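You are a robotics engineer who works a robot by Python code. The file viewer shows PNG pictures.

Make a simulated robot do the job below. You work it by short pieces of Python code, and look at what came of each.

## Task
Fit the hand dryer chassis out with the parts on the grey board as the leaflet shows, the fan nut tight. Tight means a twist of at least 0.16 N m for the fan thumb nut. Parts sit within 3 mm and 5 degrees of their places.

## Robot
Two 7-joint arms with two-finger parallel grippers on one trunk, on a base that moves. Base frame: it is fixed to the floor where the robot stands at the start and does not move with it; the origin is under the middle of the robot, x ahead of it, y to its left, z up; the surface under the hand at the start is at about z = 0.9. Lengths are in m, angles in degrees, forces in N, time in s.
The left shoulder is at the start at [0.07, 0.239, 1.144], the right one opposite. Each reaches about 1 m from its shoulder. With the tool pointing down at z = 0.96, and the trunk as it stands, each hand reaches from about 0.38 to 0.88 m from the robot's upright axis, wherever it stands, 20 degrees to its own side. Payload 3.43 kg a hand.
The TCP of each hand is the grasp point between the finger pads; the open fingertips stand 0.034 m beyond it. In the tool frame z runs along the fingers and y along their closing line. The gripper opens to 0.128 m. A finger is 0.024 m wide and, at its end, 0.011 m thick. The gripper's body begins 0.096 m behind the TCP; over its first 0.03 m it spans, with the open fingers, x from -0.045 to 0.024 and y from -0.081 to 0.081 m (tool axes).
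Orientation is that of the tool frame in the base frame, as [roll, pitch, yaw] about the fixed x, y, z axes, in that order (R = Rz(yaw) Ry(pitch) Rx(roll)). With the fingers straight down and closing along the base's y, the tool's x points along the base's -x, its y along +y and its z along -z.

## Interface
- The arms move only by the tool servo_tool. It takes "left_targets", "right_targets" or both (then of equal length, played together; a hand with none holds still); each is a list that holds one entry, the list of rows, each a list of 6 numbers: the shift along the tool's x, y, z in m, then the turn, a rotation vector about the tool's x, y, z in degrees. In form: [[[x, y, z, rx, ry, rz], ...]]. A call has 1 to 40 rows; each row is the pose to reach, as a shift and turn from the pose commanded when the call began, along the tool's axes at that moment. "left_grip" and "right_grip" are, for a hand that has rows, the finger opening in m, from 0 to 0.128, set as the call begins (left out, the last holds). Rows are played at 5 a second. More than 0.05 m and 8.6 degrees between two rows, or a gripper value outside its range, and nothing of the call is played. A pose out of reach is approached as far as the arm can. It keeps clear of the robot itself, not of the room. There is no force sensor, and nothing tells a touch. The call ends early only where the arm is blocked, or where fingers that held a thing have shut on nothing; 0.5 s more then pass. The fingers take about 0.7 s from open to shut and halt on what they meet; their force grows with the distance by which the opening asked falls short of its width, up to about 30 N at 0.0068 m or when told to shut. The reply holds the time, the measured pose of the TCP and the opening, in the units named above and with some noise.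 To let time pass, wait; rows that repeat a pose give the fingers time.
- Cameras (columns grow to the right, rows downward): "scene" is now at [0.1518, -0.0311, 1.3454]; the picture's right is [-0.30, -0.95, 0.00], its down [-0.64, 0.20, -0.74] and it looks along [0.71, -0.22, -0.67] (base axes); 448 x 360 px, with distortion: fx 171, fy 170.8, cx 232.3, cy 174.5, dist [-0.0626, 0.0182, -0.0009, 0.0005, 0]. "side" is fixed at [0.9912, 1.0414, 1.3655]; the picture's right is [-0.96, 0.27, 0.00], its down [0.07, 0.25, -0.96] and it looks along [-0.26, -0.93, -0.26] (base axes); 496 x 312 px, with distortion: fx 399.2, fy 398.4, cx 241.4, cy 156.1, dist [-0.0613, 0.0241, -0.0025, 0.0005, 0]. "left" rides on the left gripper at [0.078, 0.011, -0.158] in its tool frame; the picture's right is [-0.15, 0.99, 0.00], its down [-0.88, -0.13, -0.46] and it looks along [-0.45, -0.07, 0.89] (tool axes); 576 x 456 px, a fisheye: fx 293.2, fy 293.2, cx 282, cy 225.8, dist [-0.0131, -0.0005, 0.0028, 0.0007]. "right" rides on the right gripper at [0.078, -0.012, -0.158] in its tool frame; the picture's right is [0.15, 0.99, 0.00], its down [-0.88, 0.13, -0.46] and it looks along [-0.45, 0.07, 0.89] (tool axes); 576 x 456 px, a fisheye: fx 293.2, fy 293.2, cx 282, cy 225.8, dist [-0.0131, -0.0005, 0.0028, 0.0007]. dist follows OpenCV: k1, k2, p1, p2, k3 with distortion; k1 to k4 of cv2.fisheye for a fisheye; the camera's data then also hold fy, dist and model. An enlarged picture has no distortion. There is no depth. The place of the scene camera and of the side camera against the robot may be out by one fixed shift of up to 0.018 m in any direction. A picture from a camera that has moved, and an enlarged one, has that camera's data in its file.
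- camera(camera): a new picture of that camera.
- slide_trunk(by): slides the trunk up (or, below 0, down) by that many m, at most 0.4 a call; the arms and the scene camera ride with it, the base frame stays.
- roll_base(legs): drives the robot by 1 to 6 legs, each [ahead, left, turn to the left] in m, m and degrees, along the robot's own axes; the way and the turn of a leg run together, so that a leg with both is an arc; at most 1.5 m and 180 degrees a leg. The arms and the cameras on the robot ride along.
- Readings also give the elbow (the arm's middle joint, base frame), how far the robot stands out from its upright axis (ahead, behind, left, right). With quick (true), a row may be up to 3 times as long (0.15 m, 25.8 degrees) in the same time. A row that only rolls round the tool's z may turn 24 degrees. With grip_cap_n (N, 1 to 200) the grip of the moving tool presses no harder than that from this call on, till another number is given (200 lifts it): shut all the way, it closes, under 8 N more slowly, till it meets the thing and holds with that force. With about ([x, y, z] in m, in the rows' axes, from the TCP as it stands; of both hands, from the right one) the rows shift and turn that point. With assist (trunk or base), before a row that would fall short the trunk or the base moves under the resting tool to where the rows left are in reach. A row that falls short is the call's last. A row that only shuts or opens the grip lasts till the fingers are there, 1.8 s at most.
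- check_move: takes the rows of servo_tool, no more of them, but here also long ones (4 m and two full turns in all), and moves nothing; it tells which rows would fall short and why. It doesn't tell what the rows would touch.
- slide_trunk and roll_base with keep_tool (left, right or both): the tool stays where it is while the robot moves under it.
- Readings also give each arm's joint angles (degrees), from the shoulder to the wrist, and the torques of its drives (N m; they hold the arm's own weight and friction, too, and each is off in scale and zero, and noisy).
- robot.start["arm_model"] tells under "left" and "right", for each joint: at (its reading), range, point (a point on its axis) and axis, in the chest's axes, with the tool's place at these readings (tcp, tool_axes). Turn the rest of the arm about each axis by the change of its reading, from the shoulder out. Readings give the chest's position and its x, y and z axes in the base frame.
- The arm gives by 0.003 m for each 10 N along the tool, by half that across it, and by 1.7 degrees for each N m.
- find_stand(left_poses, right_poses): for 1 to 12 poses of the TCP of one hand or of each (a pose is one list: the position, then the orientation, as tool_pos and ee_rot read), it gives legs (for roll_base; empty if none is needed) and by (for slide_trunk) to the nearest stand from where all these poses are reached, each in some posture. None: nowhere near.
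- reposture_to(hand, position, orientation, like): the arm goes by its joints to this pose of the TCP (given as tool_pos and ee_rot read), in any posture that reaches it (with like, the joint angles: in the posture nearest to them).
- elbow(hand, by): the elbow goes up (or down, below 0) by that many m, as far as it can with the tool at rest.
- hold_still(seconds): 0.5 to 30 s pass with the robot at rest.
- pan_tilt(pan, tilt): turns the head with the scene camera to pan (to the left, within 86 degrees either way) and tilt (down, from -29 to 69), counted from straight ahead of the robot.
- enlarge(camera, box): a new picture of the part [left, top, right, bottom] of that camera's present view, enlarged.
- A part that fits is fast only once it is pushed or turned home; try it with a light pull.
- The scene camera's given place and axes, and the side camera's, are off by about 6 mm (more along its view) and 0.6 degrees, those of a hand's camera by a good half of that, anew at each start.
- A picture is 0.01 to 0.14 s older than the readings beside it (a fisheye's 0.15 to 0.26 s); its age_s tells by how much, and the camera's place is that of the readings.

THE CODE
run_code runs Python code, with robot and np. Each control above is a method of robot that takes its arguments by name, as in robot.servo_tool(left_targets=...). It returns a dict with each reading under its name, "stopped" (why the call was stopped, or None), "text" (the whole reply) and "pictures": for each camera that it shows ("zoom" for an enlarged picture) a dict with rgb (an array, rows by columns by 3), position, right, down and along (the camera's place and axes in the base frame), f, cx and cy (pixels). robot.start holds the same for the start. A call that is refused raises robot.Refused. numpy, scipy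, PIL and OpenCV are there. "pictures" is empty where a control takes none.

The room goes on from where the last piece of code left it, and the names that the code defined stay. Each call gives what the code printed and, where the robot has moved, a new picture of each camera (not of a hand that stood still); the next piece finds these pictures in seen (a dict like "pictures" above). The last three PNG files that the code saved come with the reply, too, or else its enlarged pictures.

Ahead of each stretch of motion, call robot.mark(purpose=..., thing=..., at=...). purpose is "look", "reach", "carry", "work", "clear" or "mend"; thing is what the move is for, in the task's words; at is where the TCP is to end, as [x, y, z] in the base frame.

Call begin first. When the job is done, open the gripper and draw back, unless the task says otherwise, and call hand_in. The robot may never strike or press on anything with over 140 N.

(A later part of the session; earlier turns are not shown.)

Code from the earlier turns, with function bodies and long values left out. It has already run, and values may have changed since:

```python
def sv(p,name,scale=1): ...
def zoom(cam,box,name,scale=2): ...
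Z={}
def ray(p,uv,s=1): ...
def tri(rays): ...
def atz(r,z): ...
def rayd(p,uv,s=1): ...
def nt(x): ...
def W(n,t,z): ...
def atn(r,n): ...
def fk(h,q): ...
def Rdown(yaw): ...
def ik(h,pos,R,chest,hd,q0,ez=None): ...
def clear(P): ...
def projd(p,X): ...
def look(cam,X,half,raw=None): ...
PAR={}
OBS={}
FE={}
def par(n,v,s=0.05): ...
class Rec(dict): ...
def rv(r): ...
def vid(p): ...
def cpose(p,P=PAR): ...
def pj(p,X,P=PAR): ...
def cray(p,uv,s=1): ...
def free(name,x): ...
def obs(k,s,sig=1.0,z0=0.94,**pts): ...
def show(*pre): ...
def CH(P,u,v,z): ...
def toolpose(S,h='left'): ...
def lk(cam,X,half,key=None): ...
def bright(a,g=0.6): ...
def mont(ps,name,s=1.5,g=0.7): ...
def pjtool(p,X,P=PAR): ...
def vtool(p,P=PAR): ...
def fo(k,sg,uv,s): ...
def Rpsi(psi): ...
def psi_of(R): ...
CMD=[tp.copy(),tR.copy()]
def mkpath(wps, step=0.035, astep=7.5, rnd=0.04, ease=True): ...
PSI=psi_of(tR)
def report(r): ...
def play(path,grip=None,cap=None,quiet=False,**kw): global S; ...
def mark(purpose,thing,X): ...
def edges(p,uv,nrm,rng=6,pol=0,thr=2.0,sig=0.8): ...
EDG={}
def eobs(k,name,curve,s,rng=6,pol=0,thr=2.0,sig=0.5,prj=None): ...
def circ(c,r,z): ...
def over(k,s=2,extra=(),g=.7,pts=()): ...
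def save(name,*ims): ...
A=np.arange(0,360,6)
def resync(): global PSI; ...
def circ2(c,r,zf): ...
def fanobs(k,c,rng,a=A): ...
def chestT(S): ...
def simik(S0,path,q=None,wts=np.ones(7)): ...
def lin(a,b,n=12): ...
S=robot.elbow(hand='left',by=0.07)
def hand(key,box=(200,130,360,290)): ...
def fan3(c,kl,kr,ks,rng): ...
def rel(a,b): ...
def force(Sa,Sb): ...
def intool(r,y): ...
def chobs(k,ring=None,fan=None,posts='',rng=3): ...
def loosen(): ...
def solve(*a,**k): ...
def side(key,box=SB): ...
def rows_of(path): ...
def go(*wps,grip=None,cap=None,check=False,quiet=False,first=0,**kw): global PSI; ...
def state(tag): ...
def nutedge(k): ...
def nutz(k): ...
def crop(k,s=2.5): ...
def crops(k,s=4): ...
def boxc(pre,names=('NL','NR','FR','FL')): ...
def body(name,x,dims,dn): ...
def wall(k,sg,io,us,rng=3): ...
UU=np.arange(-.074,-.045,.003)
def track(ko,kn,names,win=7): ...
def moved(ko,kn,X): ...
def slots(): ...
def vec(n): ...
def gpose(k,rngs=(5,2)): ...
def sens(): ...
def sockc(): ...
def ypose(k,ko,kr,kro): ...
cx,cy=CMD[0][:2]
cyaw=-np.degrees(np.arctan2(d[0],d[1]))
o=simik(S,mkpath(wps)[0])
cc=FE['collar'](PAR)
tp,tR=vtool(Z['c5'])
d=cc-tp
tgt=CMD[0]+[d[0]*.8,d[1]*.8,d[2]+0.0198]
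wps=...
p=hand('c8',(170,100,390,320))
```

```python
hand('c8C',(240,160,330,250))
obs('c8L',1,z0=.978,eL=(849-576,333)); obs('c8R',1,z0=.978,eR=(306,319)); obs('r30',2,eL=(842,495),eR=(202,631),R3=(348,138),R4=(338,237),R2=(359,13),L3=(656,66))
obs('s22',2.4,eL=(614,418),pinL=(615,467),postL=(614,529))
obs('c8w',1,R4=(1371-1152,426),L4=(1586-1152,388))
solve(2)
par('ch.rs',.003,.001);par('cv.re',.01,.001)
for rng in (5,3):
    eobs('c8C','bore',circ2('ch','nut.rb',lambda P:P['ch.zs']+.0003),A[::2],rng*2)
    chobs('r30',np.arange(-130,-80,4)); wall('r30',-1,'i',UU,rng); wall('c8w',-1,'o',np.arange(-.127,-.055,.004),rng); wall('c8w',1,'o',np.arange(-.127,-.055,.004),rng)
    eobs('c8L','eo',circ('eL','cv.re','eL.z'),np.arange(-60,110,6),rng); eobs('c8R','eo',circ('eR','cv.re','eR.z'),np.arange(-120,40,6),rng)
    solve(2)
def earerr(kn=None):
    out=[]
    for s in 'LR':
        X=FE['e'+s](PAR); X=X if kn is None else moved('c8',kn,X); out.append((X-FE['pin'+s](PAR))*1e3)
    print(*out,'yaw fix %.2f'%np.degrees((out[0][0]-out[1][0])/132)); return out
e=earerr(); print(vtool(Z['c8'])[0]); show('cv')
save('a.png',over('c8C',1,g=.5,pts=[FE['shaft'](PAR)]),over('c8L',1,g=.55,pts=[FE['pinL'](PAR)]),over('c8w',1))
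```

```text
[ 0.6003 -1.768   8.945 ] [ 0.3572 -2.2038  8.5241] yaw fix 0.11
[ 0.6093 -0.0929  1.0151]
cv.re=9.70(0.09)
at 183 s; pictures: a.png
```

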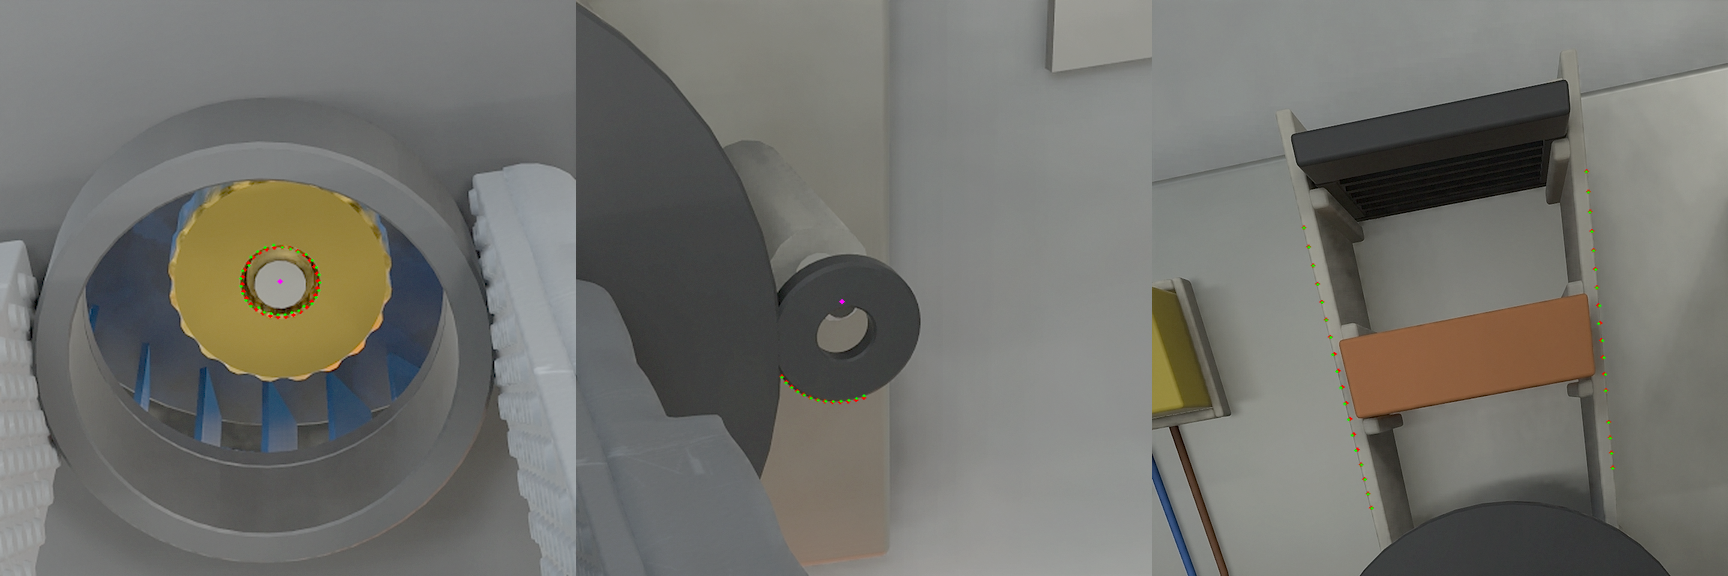

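```python
c=CMD[0]+[-0.0005,0.0019,-0.0028]
go((*c,0.1),step=0.0012,ease=False)
def cpose2(k):
    hand(k,(170,100,390,320)); hand(k+'L',(325,145,415,235)); hand(k+'R',(150,170,240,260)); hand(k+'w',(170,0,350,150)); hand(k+'C',(240,160,330,250))
    for rng in (7,3,2):
        eobs(k+'C','bore',circ2('ch','nut.rb',lambda P:P['ch.zs']+.0003),A[::2],rng*2,pol=PB)
        wall(k+'w',-1,'o',np.arange(-.127,-.055,.004),rng); wall(k+'w',1,'o',np.arange(-.127,-.055,.004),rng); solve(1)
    e=earerr(k); lk('side',(0.61,-0.092,0.975),0.07,k+'s'); lk('right',(0.61,-0.092,0.975),0.09,k+'r')
    save('a.png',over(k+'R',1,g=.55,pts=[FE['pinR'](PAR)]),over(k+'C',1,g=.5),over(k+'L',1,g=.55,pts=[FE['pinL'](PAR)])); save('b.png',over(k+'r',1.3,g=.6),over(k+'s',2,g=.55)); return e
PB=0
e=cpose2('c9')
```

```text
t=184.2 stopped None | pos [ 0.6107 -0.0893  1.0123] psi -0.2 tilt [-0.1 -0.2] | cmd [ 0.609  -0.0896  1.0122] | grip 0.049
   q [88.2, 32.6, -113.8, 109.9, 79.3, -67.0, 103.7] tau [23.62, 0.28, 7.88, 0.34, -0.21, 0.13, -0.07] elbow [0.65  0.223 1.386] chest z 1.4101
[1.9935 2.3628 6.882 ] [1.8379 1.9439 6.3602] yaw fix 0.07
at 184 s; pictures: scene, side, a.png, b.png
```

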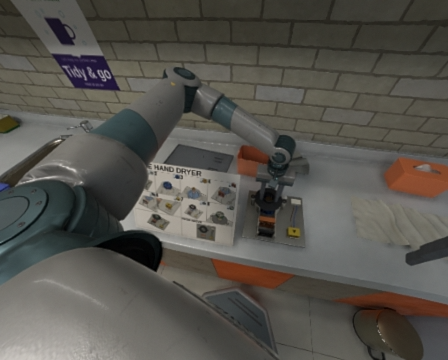

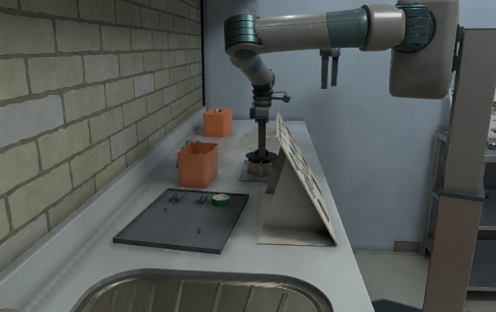

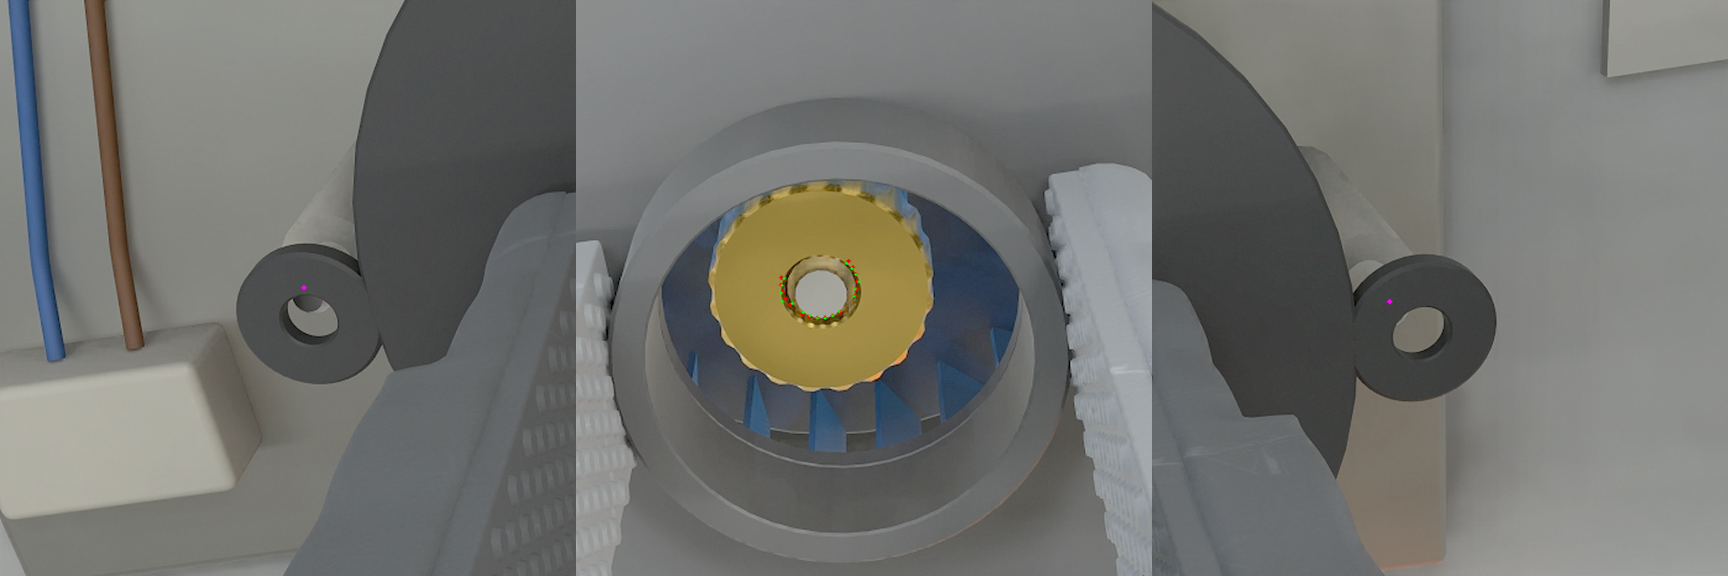

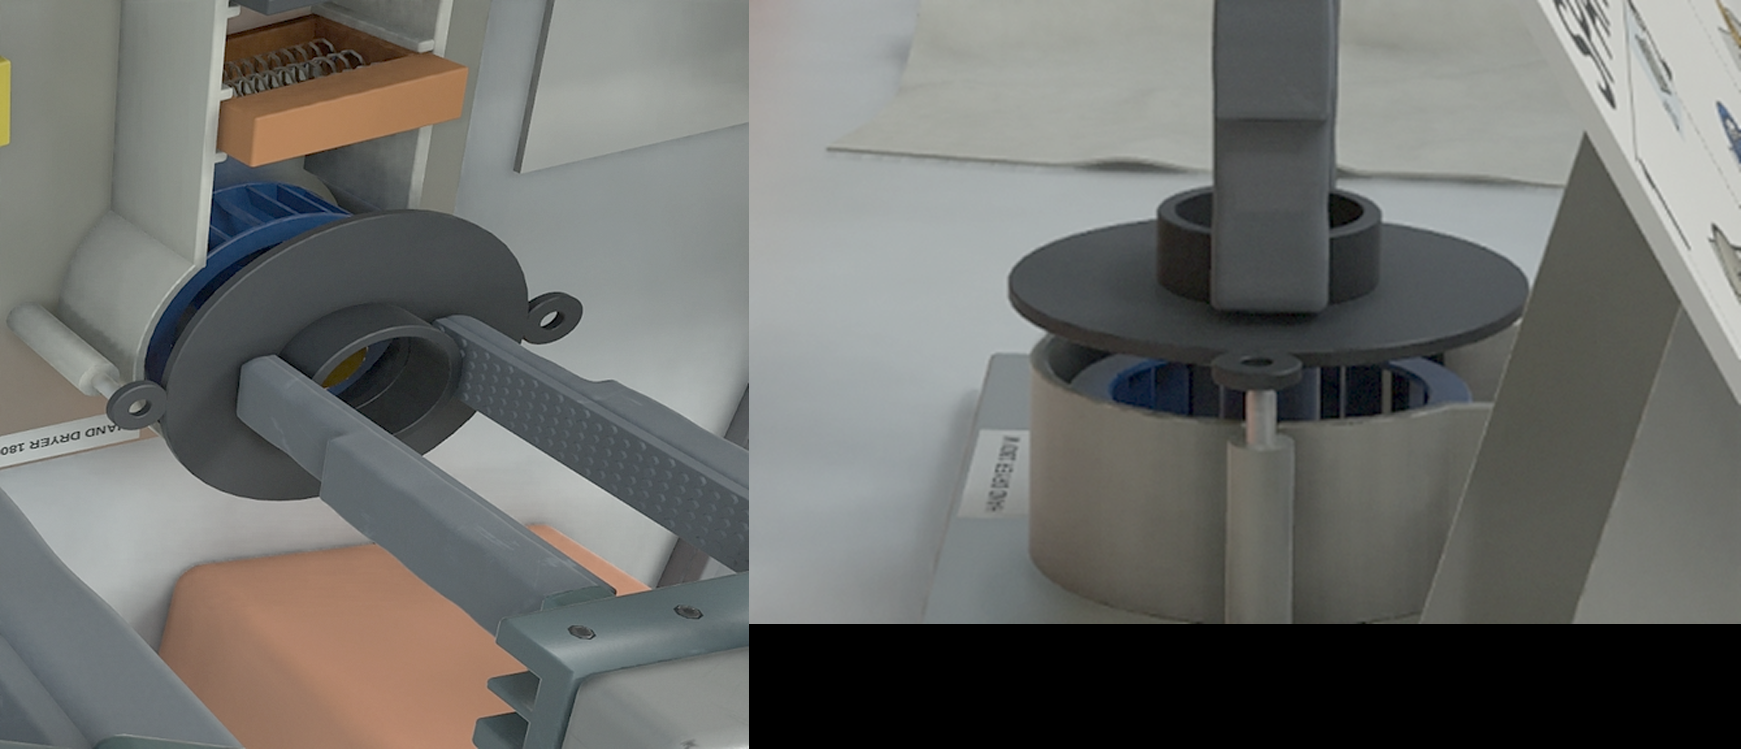

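```python
from scipy import ndimage as ndi
def shaftblob(k):
    a=Z[k]['rgb'].astype(float); gold=(a[...,0]-a[...,2])>0.35*a[...,0]+3; f=ndi.binary_fill_holes(ndi.binary_closing(gold,iterations=2))
    u,v=pj(Z[k],FE['shaft'](PAR))[0]; b=a[...,2]; lvl=np.median(b[int(v)-8:int(v)+8,int(u)-8:int(u)+8])
    m=ndi.binary_opening(f&~gold&(b>0.6*lvl),iterations=3); L,n=ndi.label(m); i=1+np.argmax(ndi.sum(m,L,range(1,n+1))); return np.array(ndi.center_of_mass(L==i))[::-1],(L==i).sum()
for k in ('c8C','c9C'):
    OBS.pop((k,'bore'));EDG.pop((k,'bore')); uv,n=shaftblob(k); print(uv,n); obs(k,1,sig=.7,shaft=uv)
solve(2); earerr(); e=earerr('c9')
def cpose2(k):
    hand(k,(170,100,390,320)); hand(k+'L',(325,145,415,235)); hand(k+'R',(150,170,240,260)); hand(k+'w',(170,0,350,150)); hand(k+'C',(240,160,330,250))
    uv,n=shaftblob(k+'C'); print(uv,n); obs(k+'C',1,sig=.7,shaft=uv); solve(1)
    for rng in (4,2):
        wall(k+'w',-1,'o',np.arange(-.127,-.055,.004),rng); wall(k+'w',1,'o',np.arange(-.127,-.055,.004),rng); solve(1)
    print(track('c8w',k+'w',['R4','L4'],6)); solve(1)
    e=earerr(k); lk('side',(0.61,-0.092,0.975),0.07,k+'s'); lk('right',(0.61,-0.092,0.975),0.09,k+'r')
    save('a.png',over(k+'R',1,g=.55,pts=[FE['pinR'](PAR)]),over(k+'C',1,g=.5,pts=[FE['shaft'](PAR)]),over(k+'L',1,g=.55,pts=[FE['pinL'](PAR)])); save('b.png',over(k+'r',1.3,g=.6),over(k+'s',2,g=.55,pts=[moved('c8',k,FE['eL'](PAR))])); return e
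print(track('c8w','c9w',['R4','L4'],6)); solve(1); e=earerr('c9'); print((pj(Z['c9s'],moved('c8','c9',FE['eL'](PAR)))+.5)*2-.5+[749,0])
```

```text
[279.8948 283.9646] 1892
[244.6296 293.8551] 1898
[ 0.2765 -1.9309  8.8781] [ 0.1404 -2.0679  8.3553] yaw fix 0.06
[0.5904 2.1793 6.8348] [0.4381 2.0425 6.2443] yaw fix 0.07
['R4', 'L4']
[0.43   2.223  7.0822] [0.3001 2.0614 6.496 ] yaw fix 0.06
[[1259.663  361.142]]
at 184 s; pictures: none, as the robot has not moved
```

```python
c=CMD[0]+[-0.0002,-0.0016,-0.001]
go((*c,0.15),step=0.0007,ease=False)
e=cpose2('c10')
```

```text
t=185.2 stopped None | pos [ 0.6096 -0.0914  1.0123] psi 0.3 tilt [-0.2 -0.2] | cmd [ 0.6088 -0.0912  1.0112] | grip 0.049
   q [88.1, 32.4, -113.7, 109.7, 79.4, -67.1, 104.2] tau [23.82, 0.54, 7.78, -0.31, -0.09, -0.02, 0.0] elbow [0.646 0.22  1.386] chest z 1.4101
[250.5224 296.2977] 1918
['R4', 'L4']
[-0.1931  1.493   6.4014] [0.8365 1.3282 5.4515] yaw fix -0.45
at 185 s; pictures: scene, side, a.png, b.png
```

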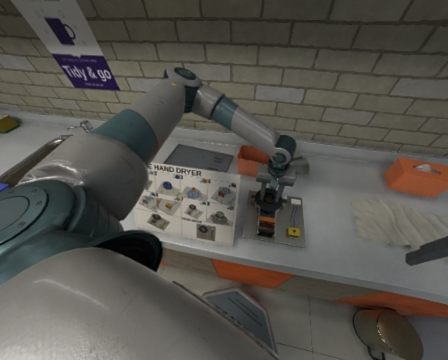

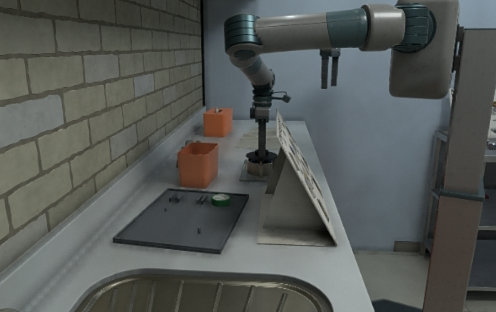

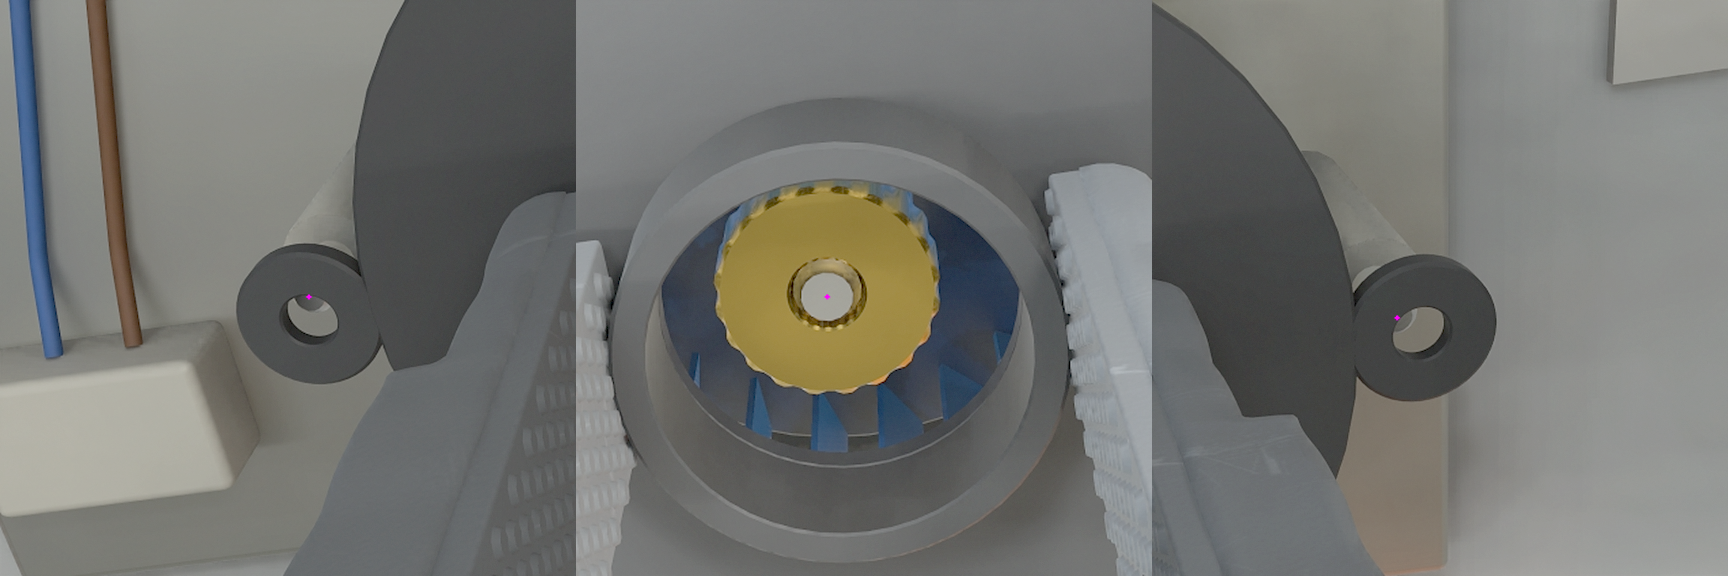

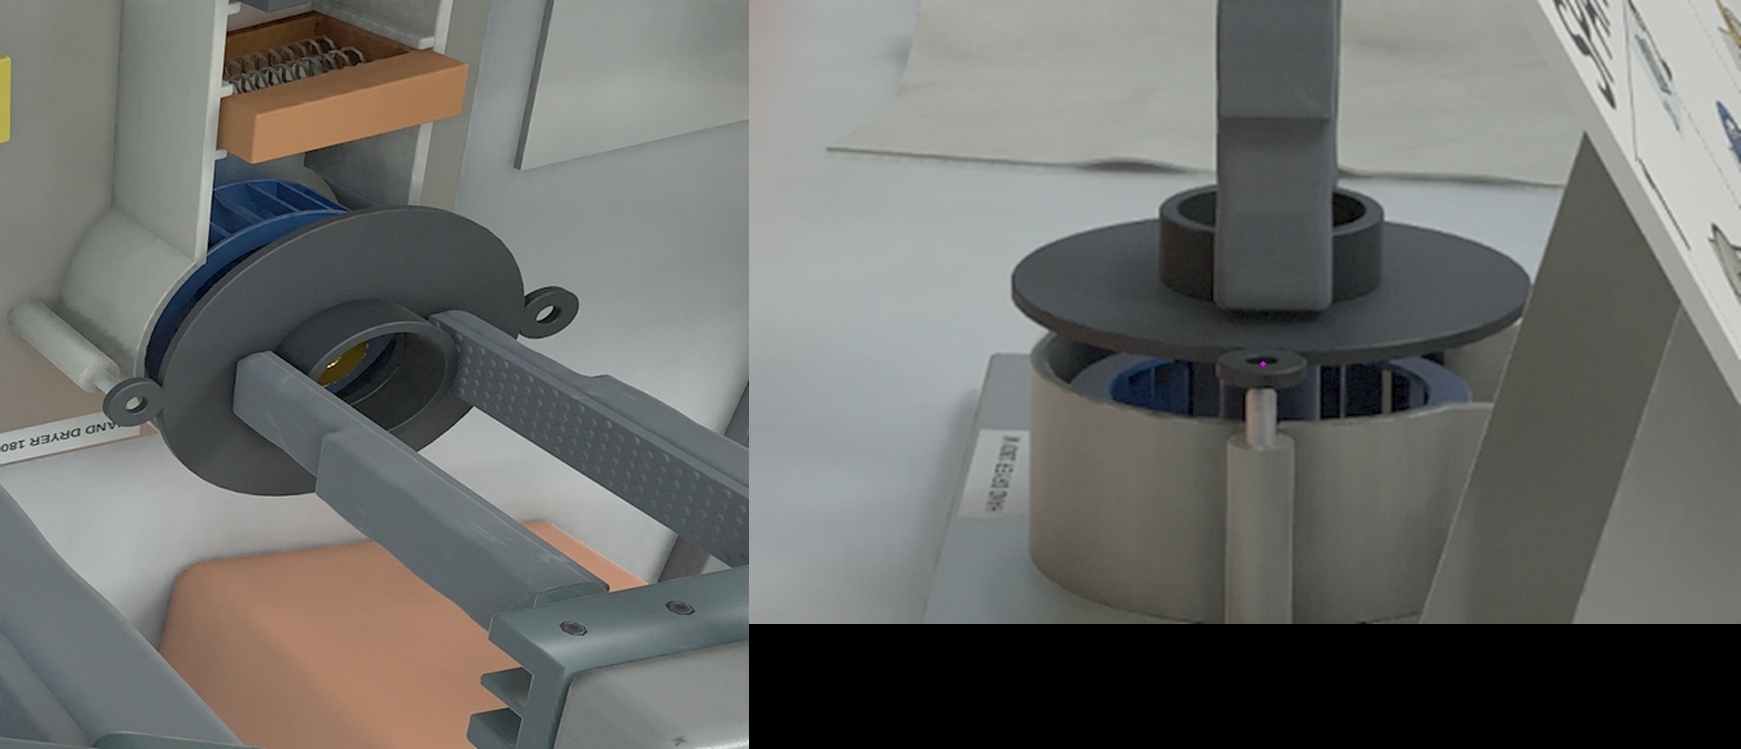

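```python
S0=S
c=CMD[0]+[-0.0002,-0.0010,-0.0005]
go((*c,-0.05),(c[0],c[1],c[2]-0.0055,-0.05),step=0.001,ease=False,rnd=.0003); print(force(S0,S))
e=cpose2('c11')
```

```text
t=187.0 stopped None | pos [ 0.608  -0.0904  1.0045] psi -0.3 tilt [-0.1 -0.2] | cmd [ 0.6086 -0.0922  1.0052] | grip 0.049
   q [87.4, 32.1, -113.9, 109.2, 78.8, -66.8, 103.7] tau [23.95, 0.55, 7.77, 0.66, -0.14, 0.14, 0.06] elbow [0.65  0.221 1.381] chest z 1.4101
[0.224  0.6084 0.0518]
[262.5179 319.505 ] 2012
['R4', 'L4']
[ 0.001   0.1173 -0.0696] [-0.0691 -0.0551 -0.939 ] yaw fix 0.03
at 187 s; pictures: scene, left, side, a.png, b.png
```

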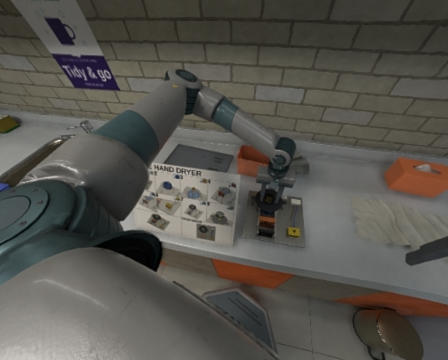

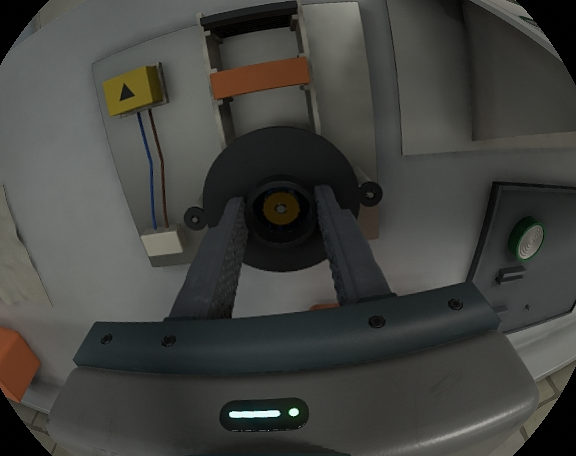

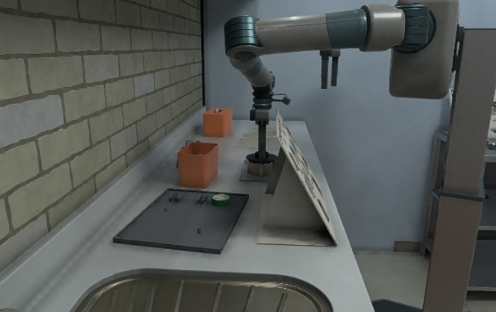

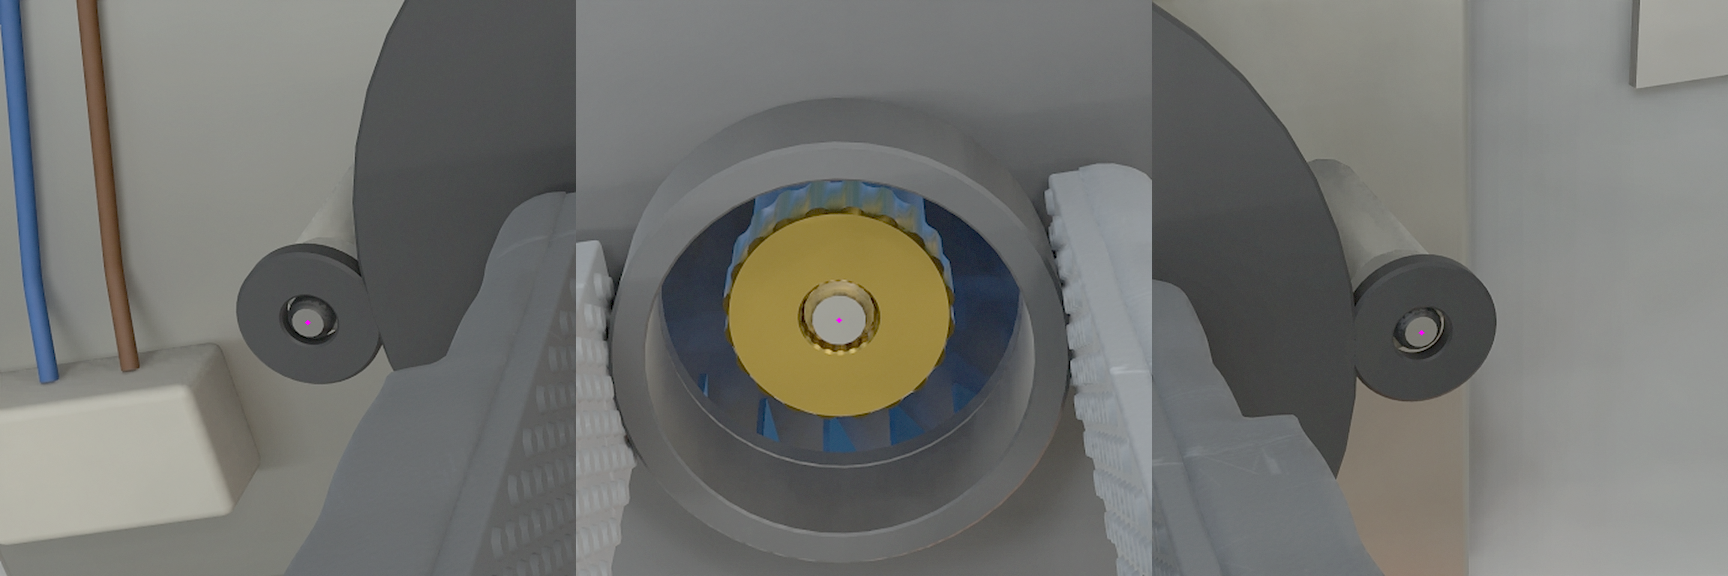

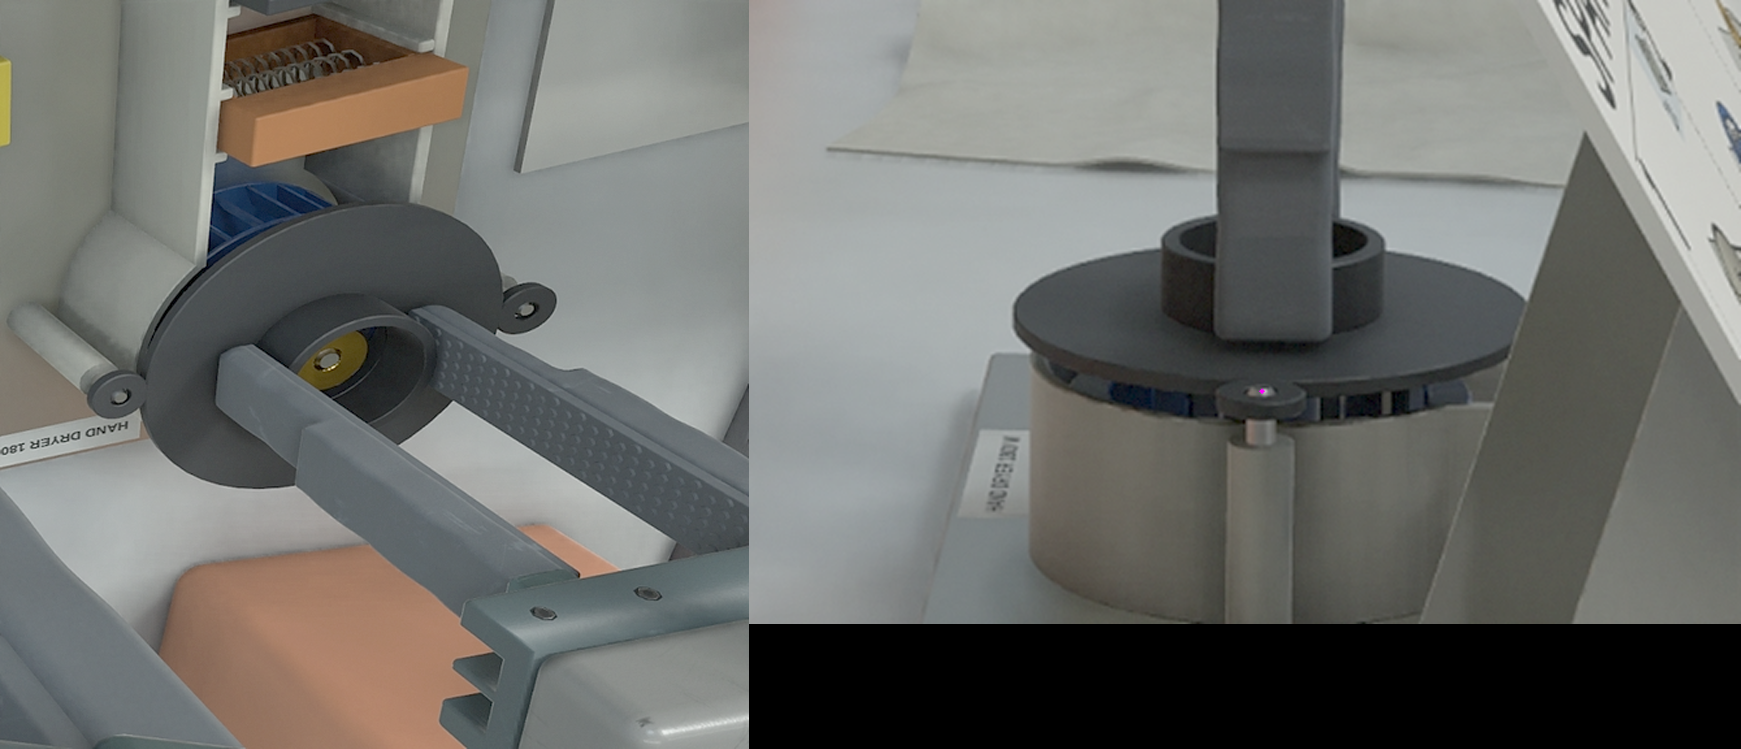

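```python
S0=S
mark('work','fan cover',(0.61,-0.0912,0.998))
cx,cy=CMD[0][:2]
go((cx,cy,0.9915,-0.05),step=0.0025,ease=False); print(force(S0,S))
e=cpose2('c12')
```

```text
t=188.4 stopped None | pos [ 0.6102 -0.091   0.9977] psi -0.3 tilt [-0.1 -0.2] | cmd [ 0.6086 -0.0922  0.9915] | grip 0.049
   q [86.5, 31.8, -113.9, 108.3, 78.2, -66.4, 103.5] tau [18.62, -0.05, 4.69, -1.02, -0.68, 0.58, -0.09] elbow [0.648 0.217 1.374] chest z 1.4111
[-2.0205  2.5542 13.4105]
[263.5738 349.5495] 2142
['R4', 'L4']
[-0.1821  0.0318 -7.9014] [-0.2124 -0.1575 -8.6568] yaw fix 0.01
at 188 s; pictures: scene, left, side, a.png, b.png
```

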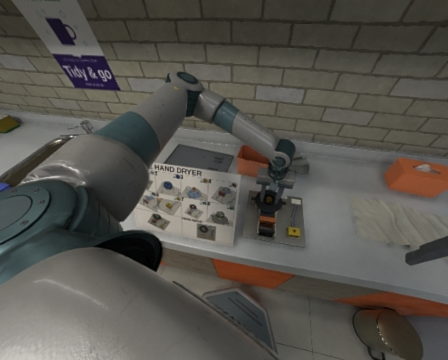

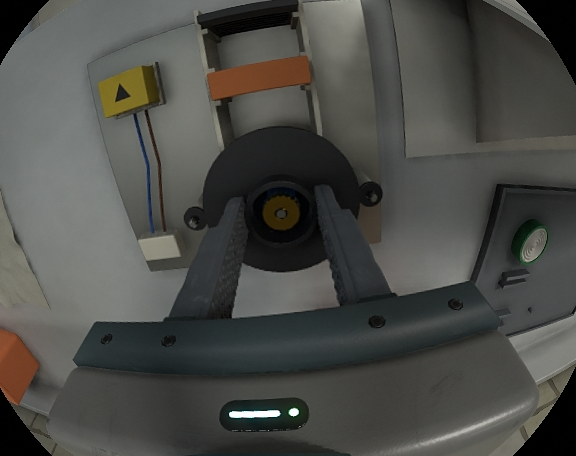

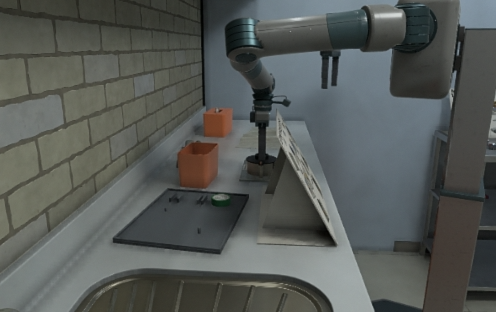

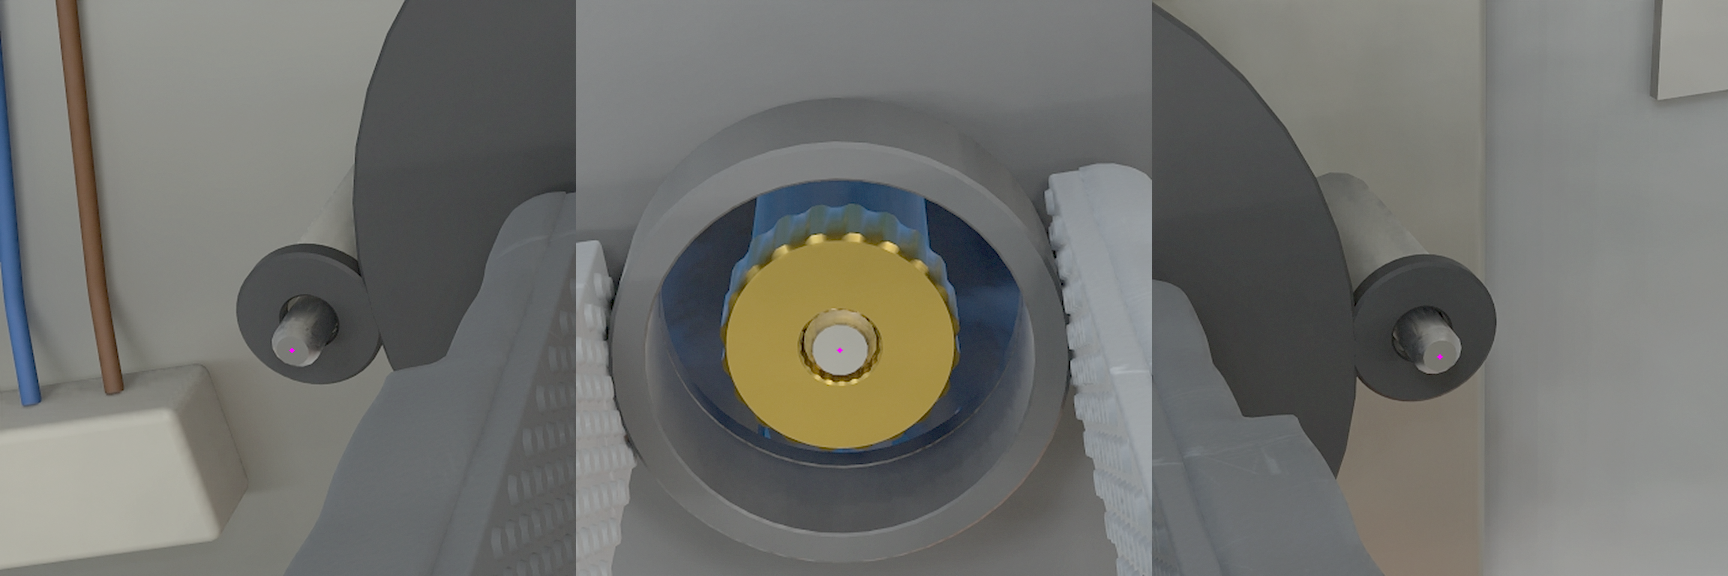

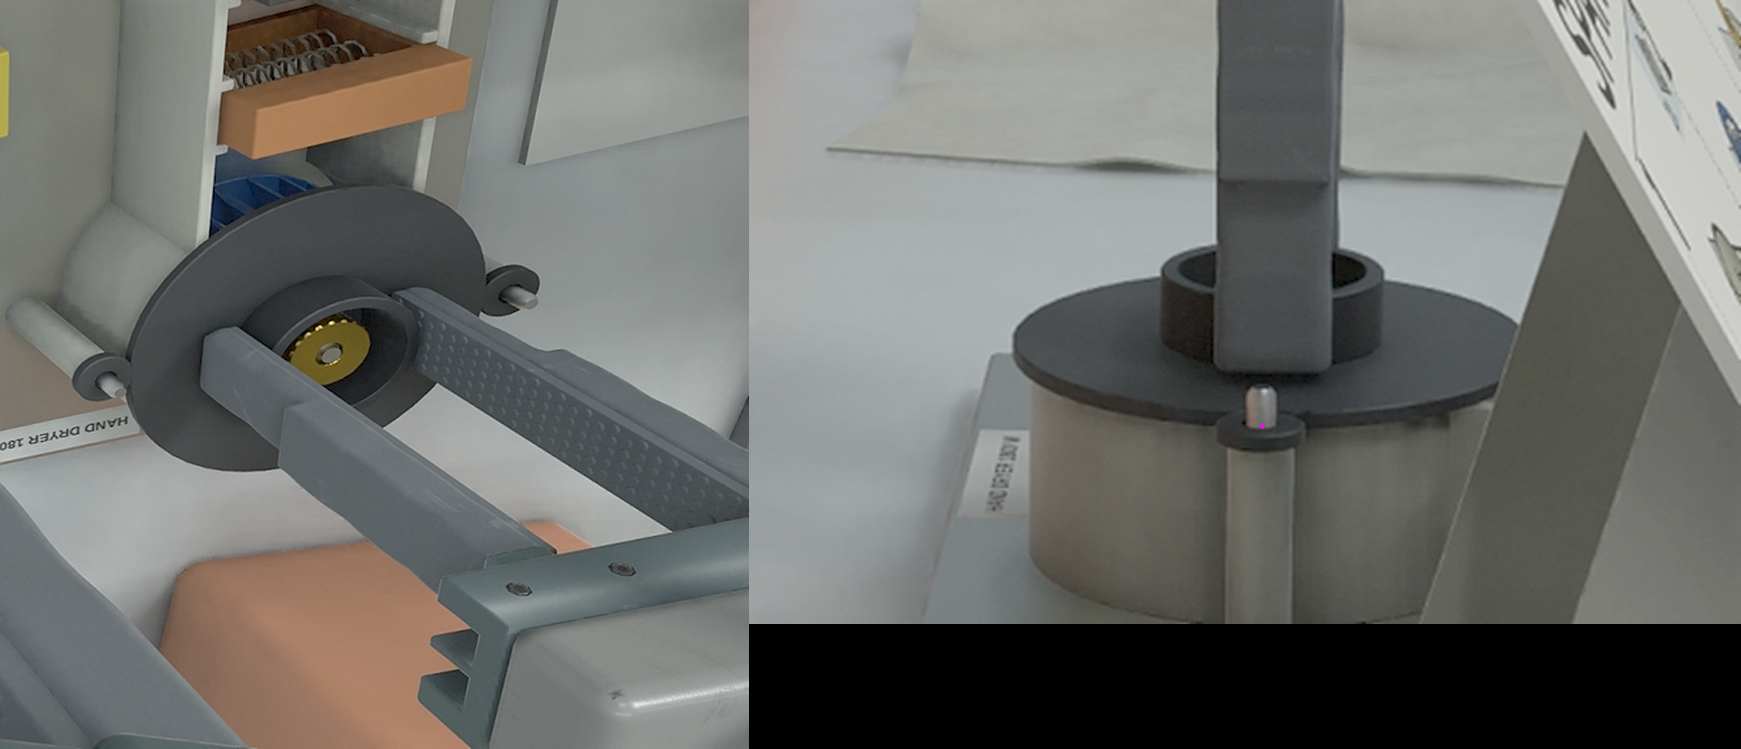

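```python
go((cx,cy,0.9998,-0.05),step=0.004,ease=False); print(force(S0,S))
e=cpose2('c13'); save('b.png',over('c12s',1.7,g=.55),over('c13s',1.7,g=.55))
```

```text
t=189.2 stopped None | pos [ 0.6102 -0.091   0.9977] psi -0.3 tilt [-0.1 -0.2] | cmd [ 0.6086 -0.0922  0.9998] | grip 0.049
   q [86.6, 32.0, -113.8, 108.8, 78.0, -66.6, 103.8] tau [26.14, 0.9, 9.03, 1.39, -0.17, 0.26, -0.04] elbow [0.649 0.218 1.374] chest z 1.4108
[ 0.0996  0.3737 -4.1283]
[263.5475 349.5073] 2137
['R4', 'L4']
[-0.1907  0.0442 -7.887 ] [-0.2218 -0.1561 -8.6463] yaw fix 0.01
at 189 s; pictures: scene, side, a.png, b.png
```

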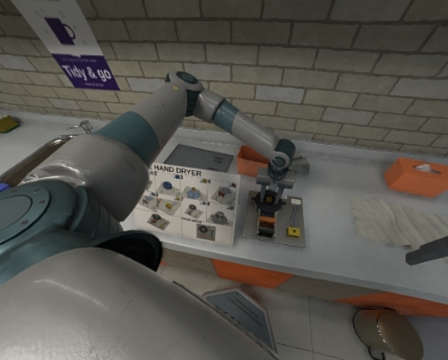

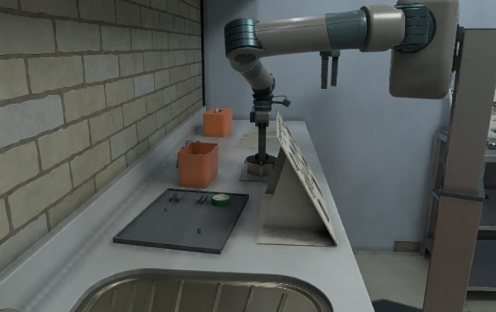

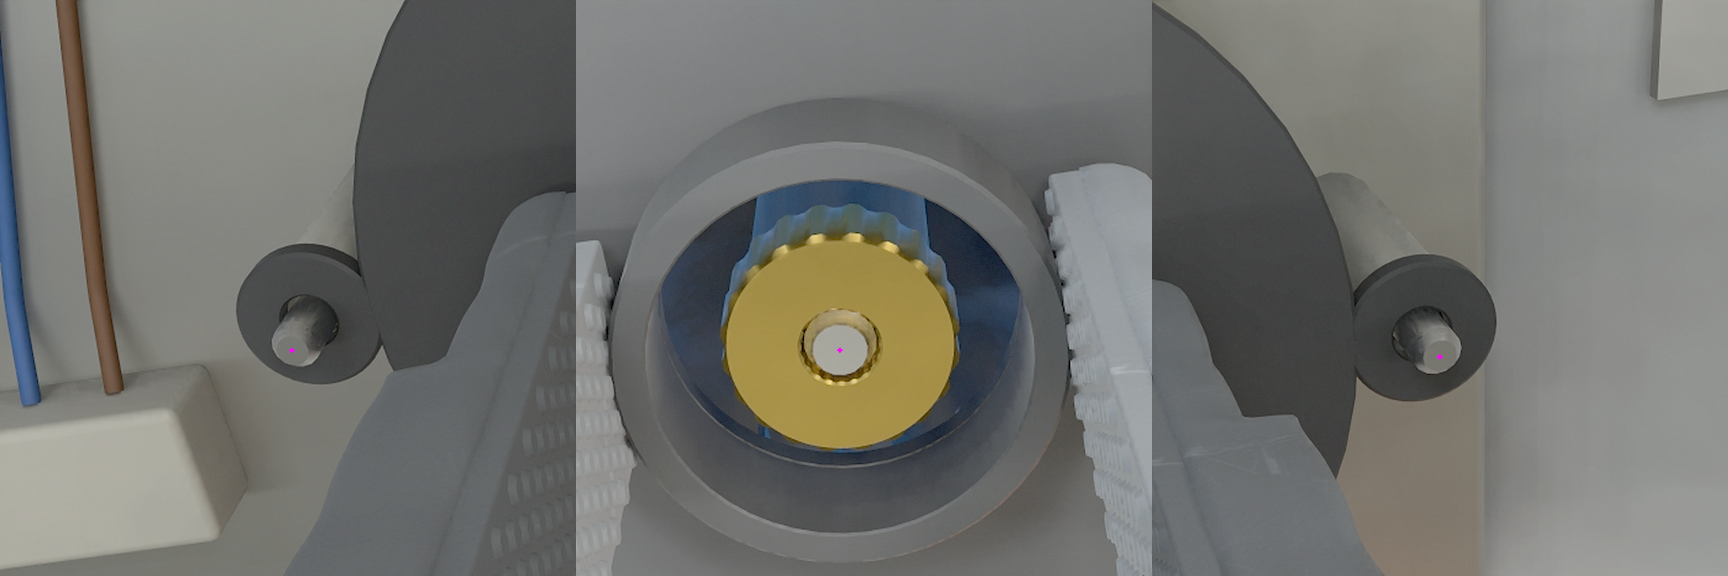

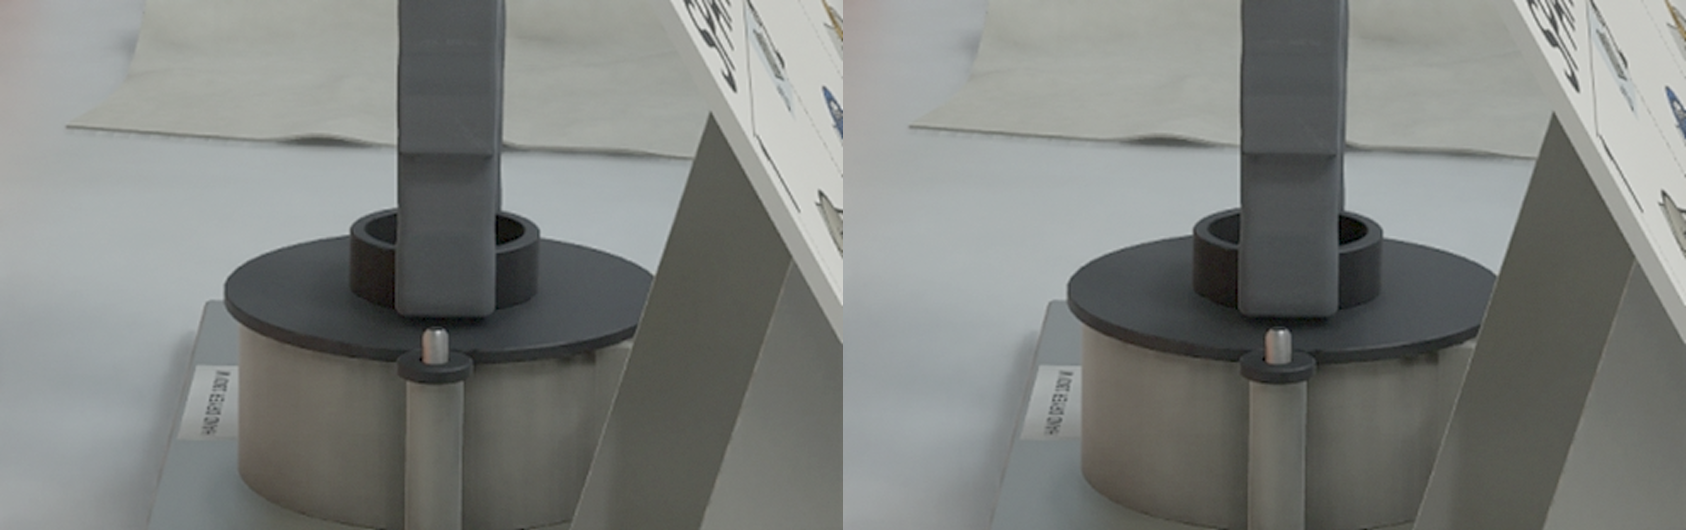

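```python
fc=FE['filt'](PAR); print(fc)
mark('clear','fan cover',(cx,cy,1.04))
go((cx,cy,0.998,0),grip=0.064,quiet=True)
mark('reach','filter',(fc[0],fc[1],0.9475))
go((cx,cy,1.05,0),(0.69,-0.05,1.075,0),(fc[0]-.0007,fc[1]-.0015,1.05,0),(fc[0]-.0007,fc[1]-.0015,0.975,0),grip=0.074,rnd=.04)
p=hand('f2',(195,120,365,290)); print(vtool(p)[0]); lk('side',(fc[0],fc[1],0.92),0.045,'s23')
par('fl.ro',.0285,.003);par('fl.ri',.025,.003);par('fl.zt',.9275,.003);par('fl.z0',.9077,.002)
save('a.png',over('f2',1.5,pts=[fc]),over('s23',1.8))
```

```text
[0.7188 0.2154 0.9271]
t=194.2 stopped None | pos [0.7184 0.2156 0.9759] psi -0.3 tilt [-0.1 -0.2] | cmd [0.7181 0.2139 0.975 ] | grip 0.0739
   q [87.5, 66.9, -119.0, 102.8, 81.3, -59.6, 62.3] tau [17.73, 0.76, 6.96, 0.03, -0.12, 0.06, 0.03] elbow [0.553 0.46  1.388] chest z 1.4114
[0.7181 0.2163 0.976 ]
at 194 s; pictures: scene, left, side, a.png
```

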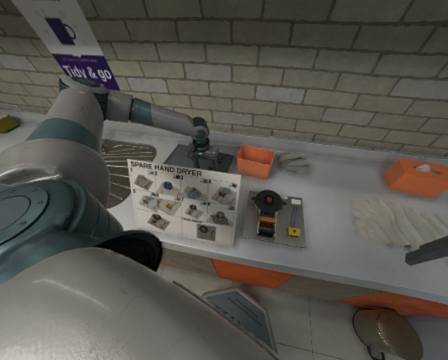

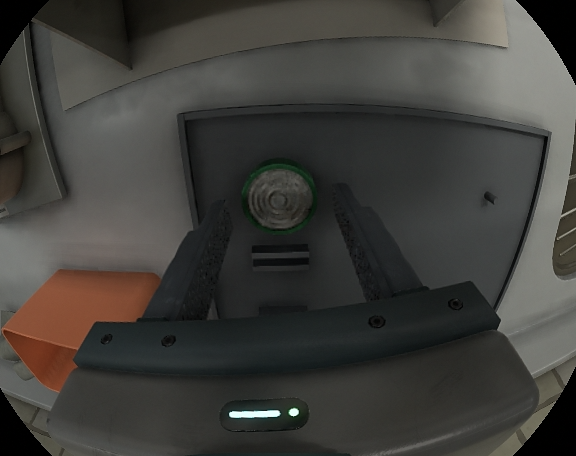

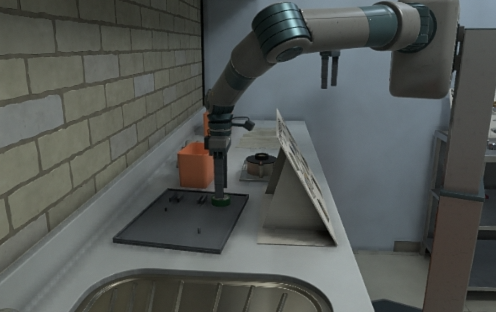

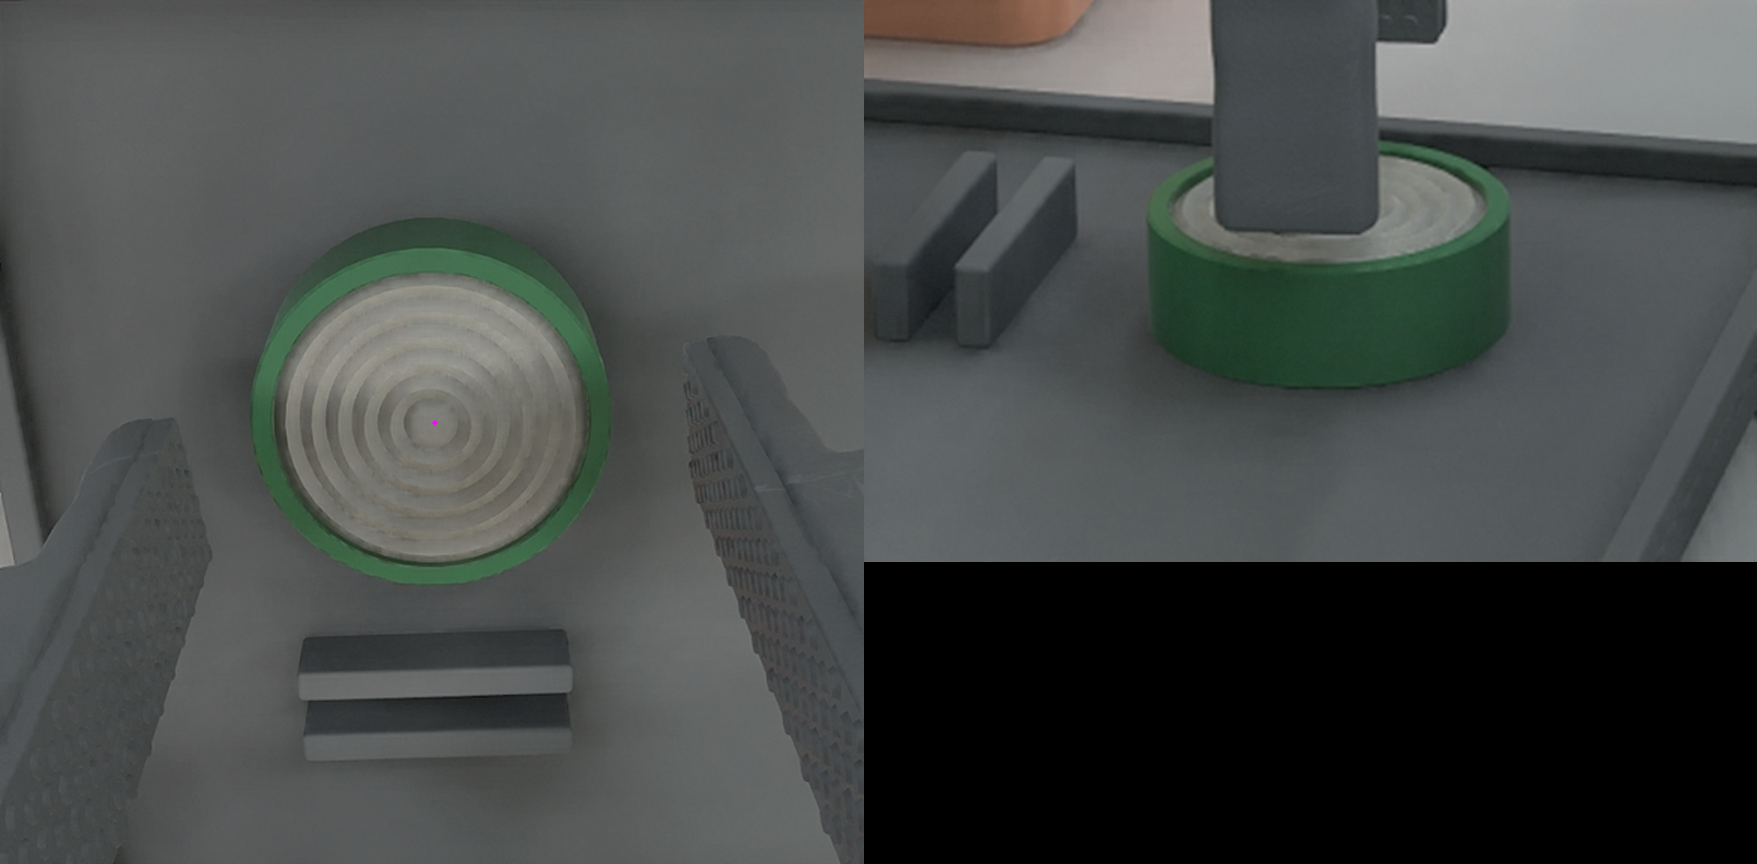

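```python
p=hand('f3',(195,120,365,290))
s=lk('side',(0.7188,0.2154,0.925),0.06,'s24')
sc=lk('scene',(0.7188,0.2154,0.925),0.08,'sc24')
full=robot.camera(camera='left')['pictures']['left']['rgb']
save('a.png',over('f3',1.5,pts=[np.array([0.7188,0.2154,0.927])]))
save('b.png',over('s24',1.3),over('sc24',1.3))
save('c.png',full)
print(p['rgb'].shape)
```

```text
(576, 576, 3)
at 194 s; pictures: a.png, b.png, c.png
```

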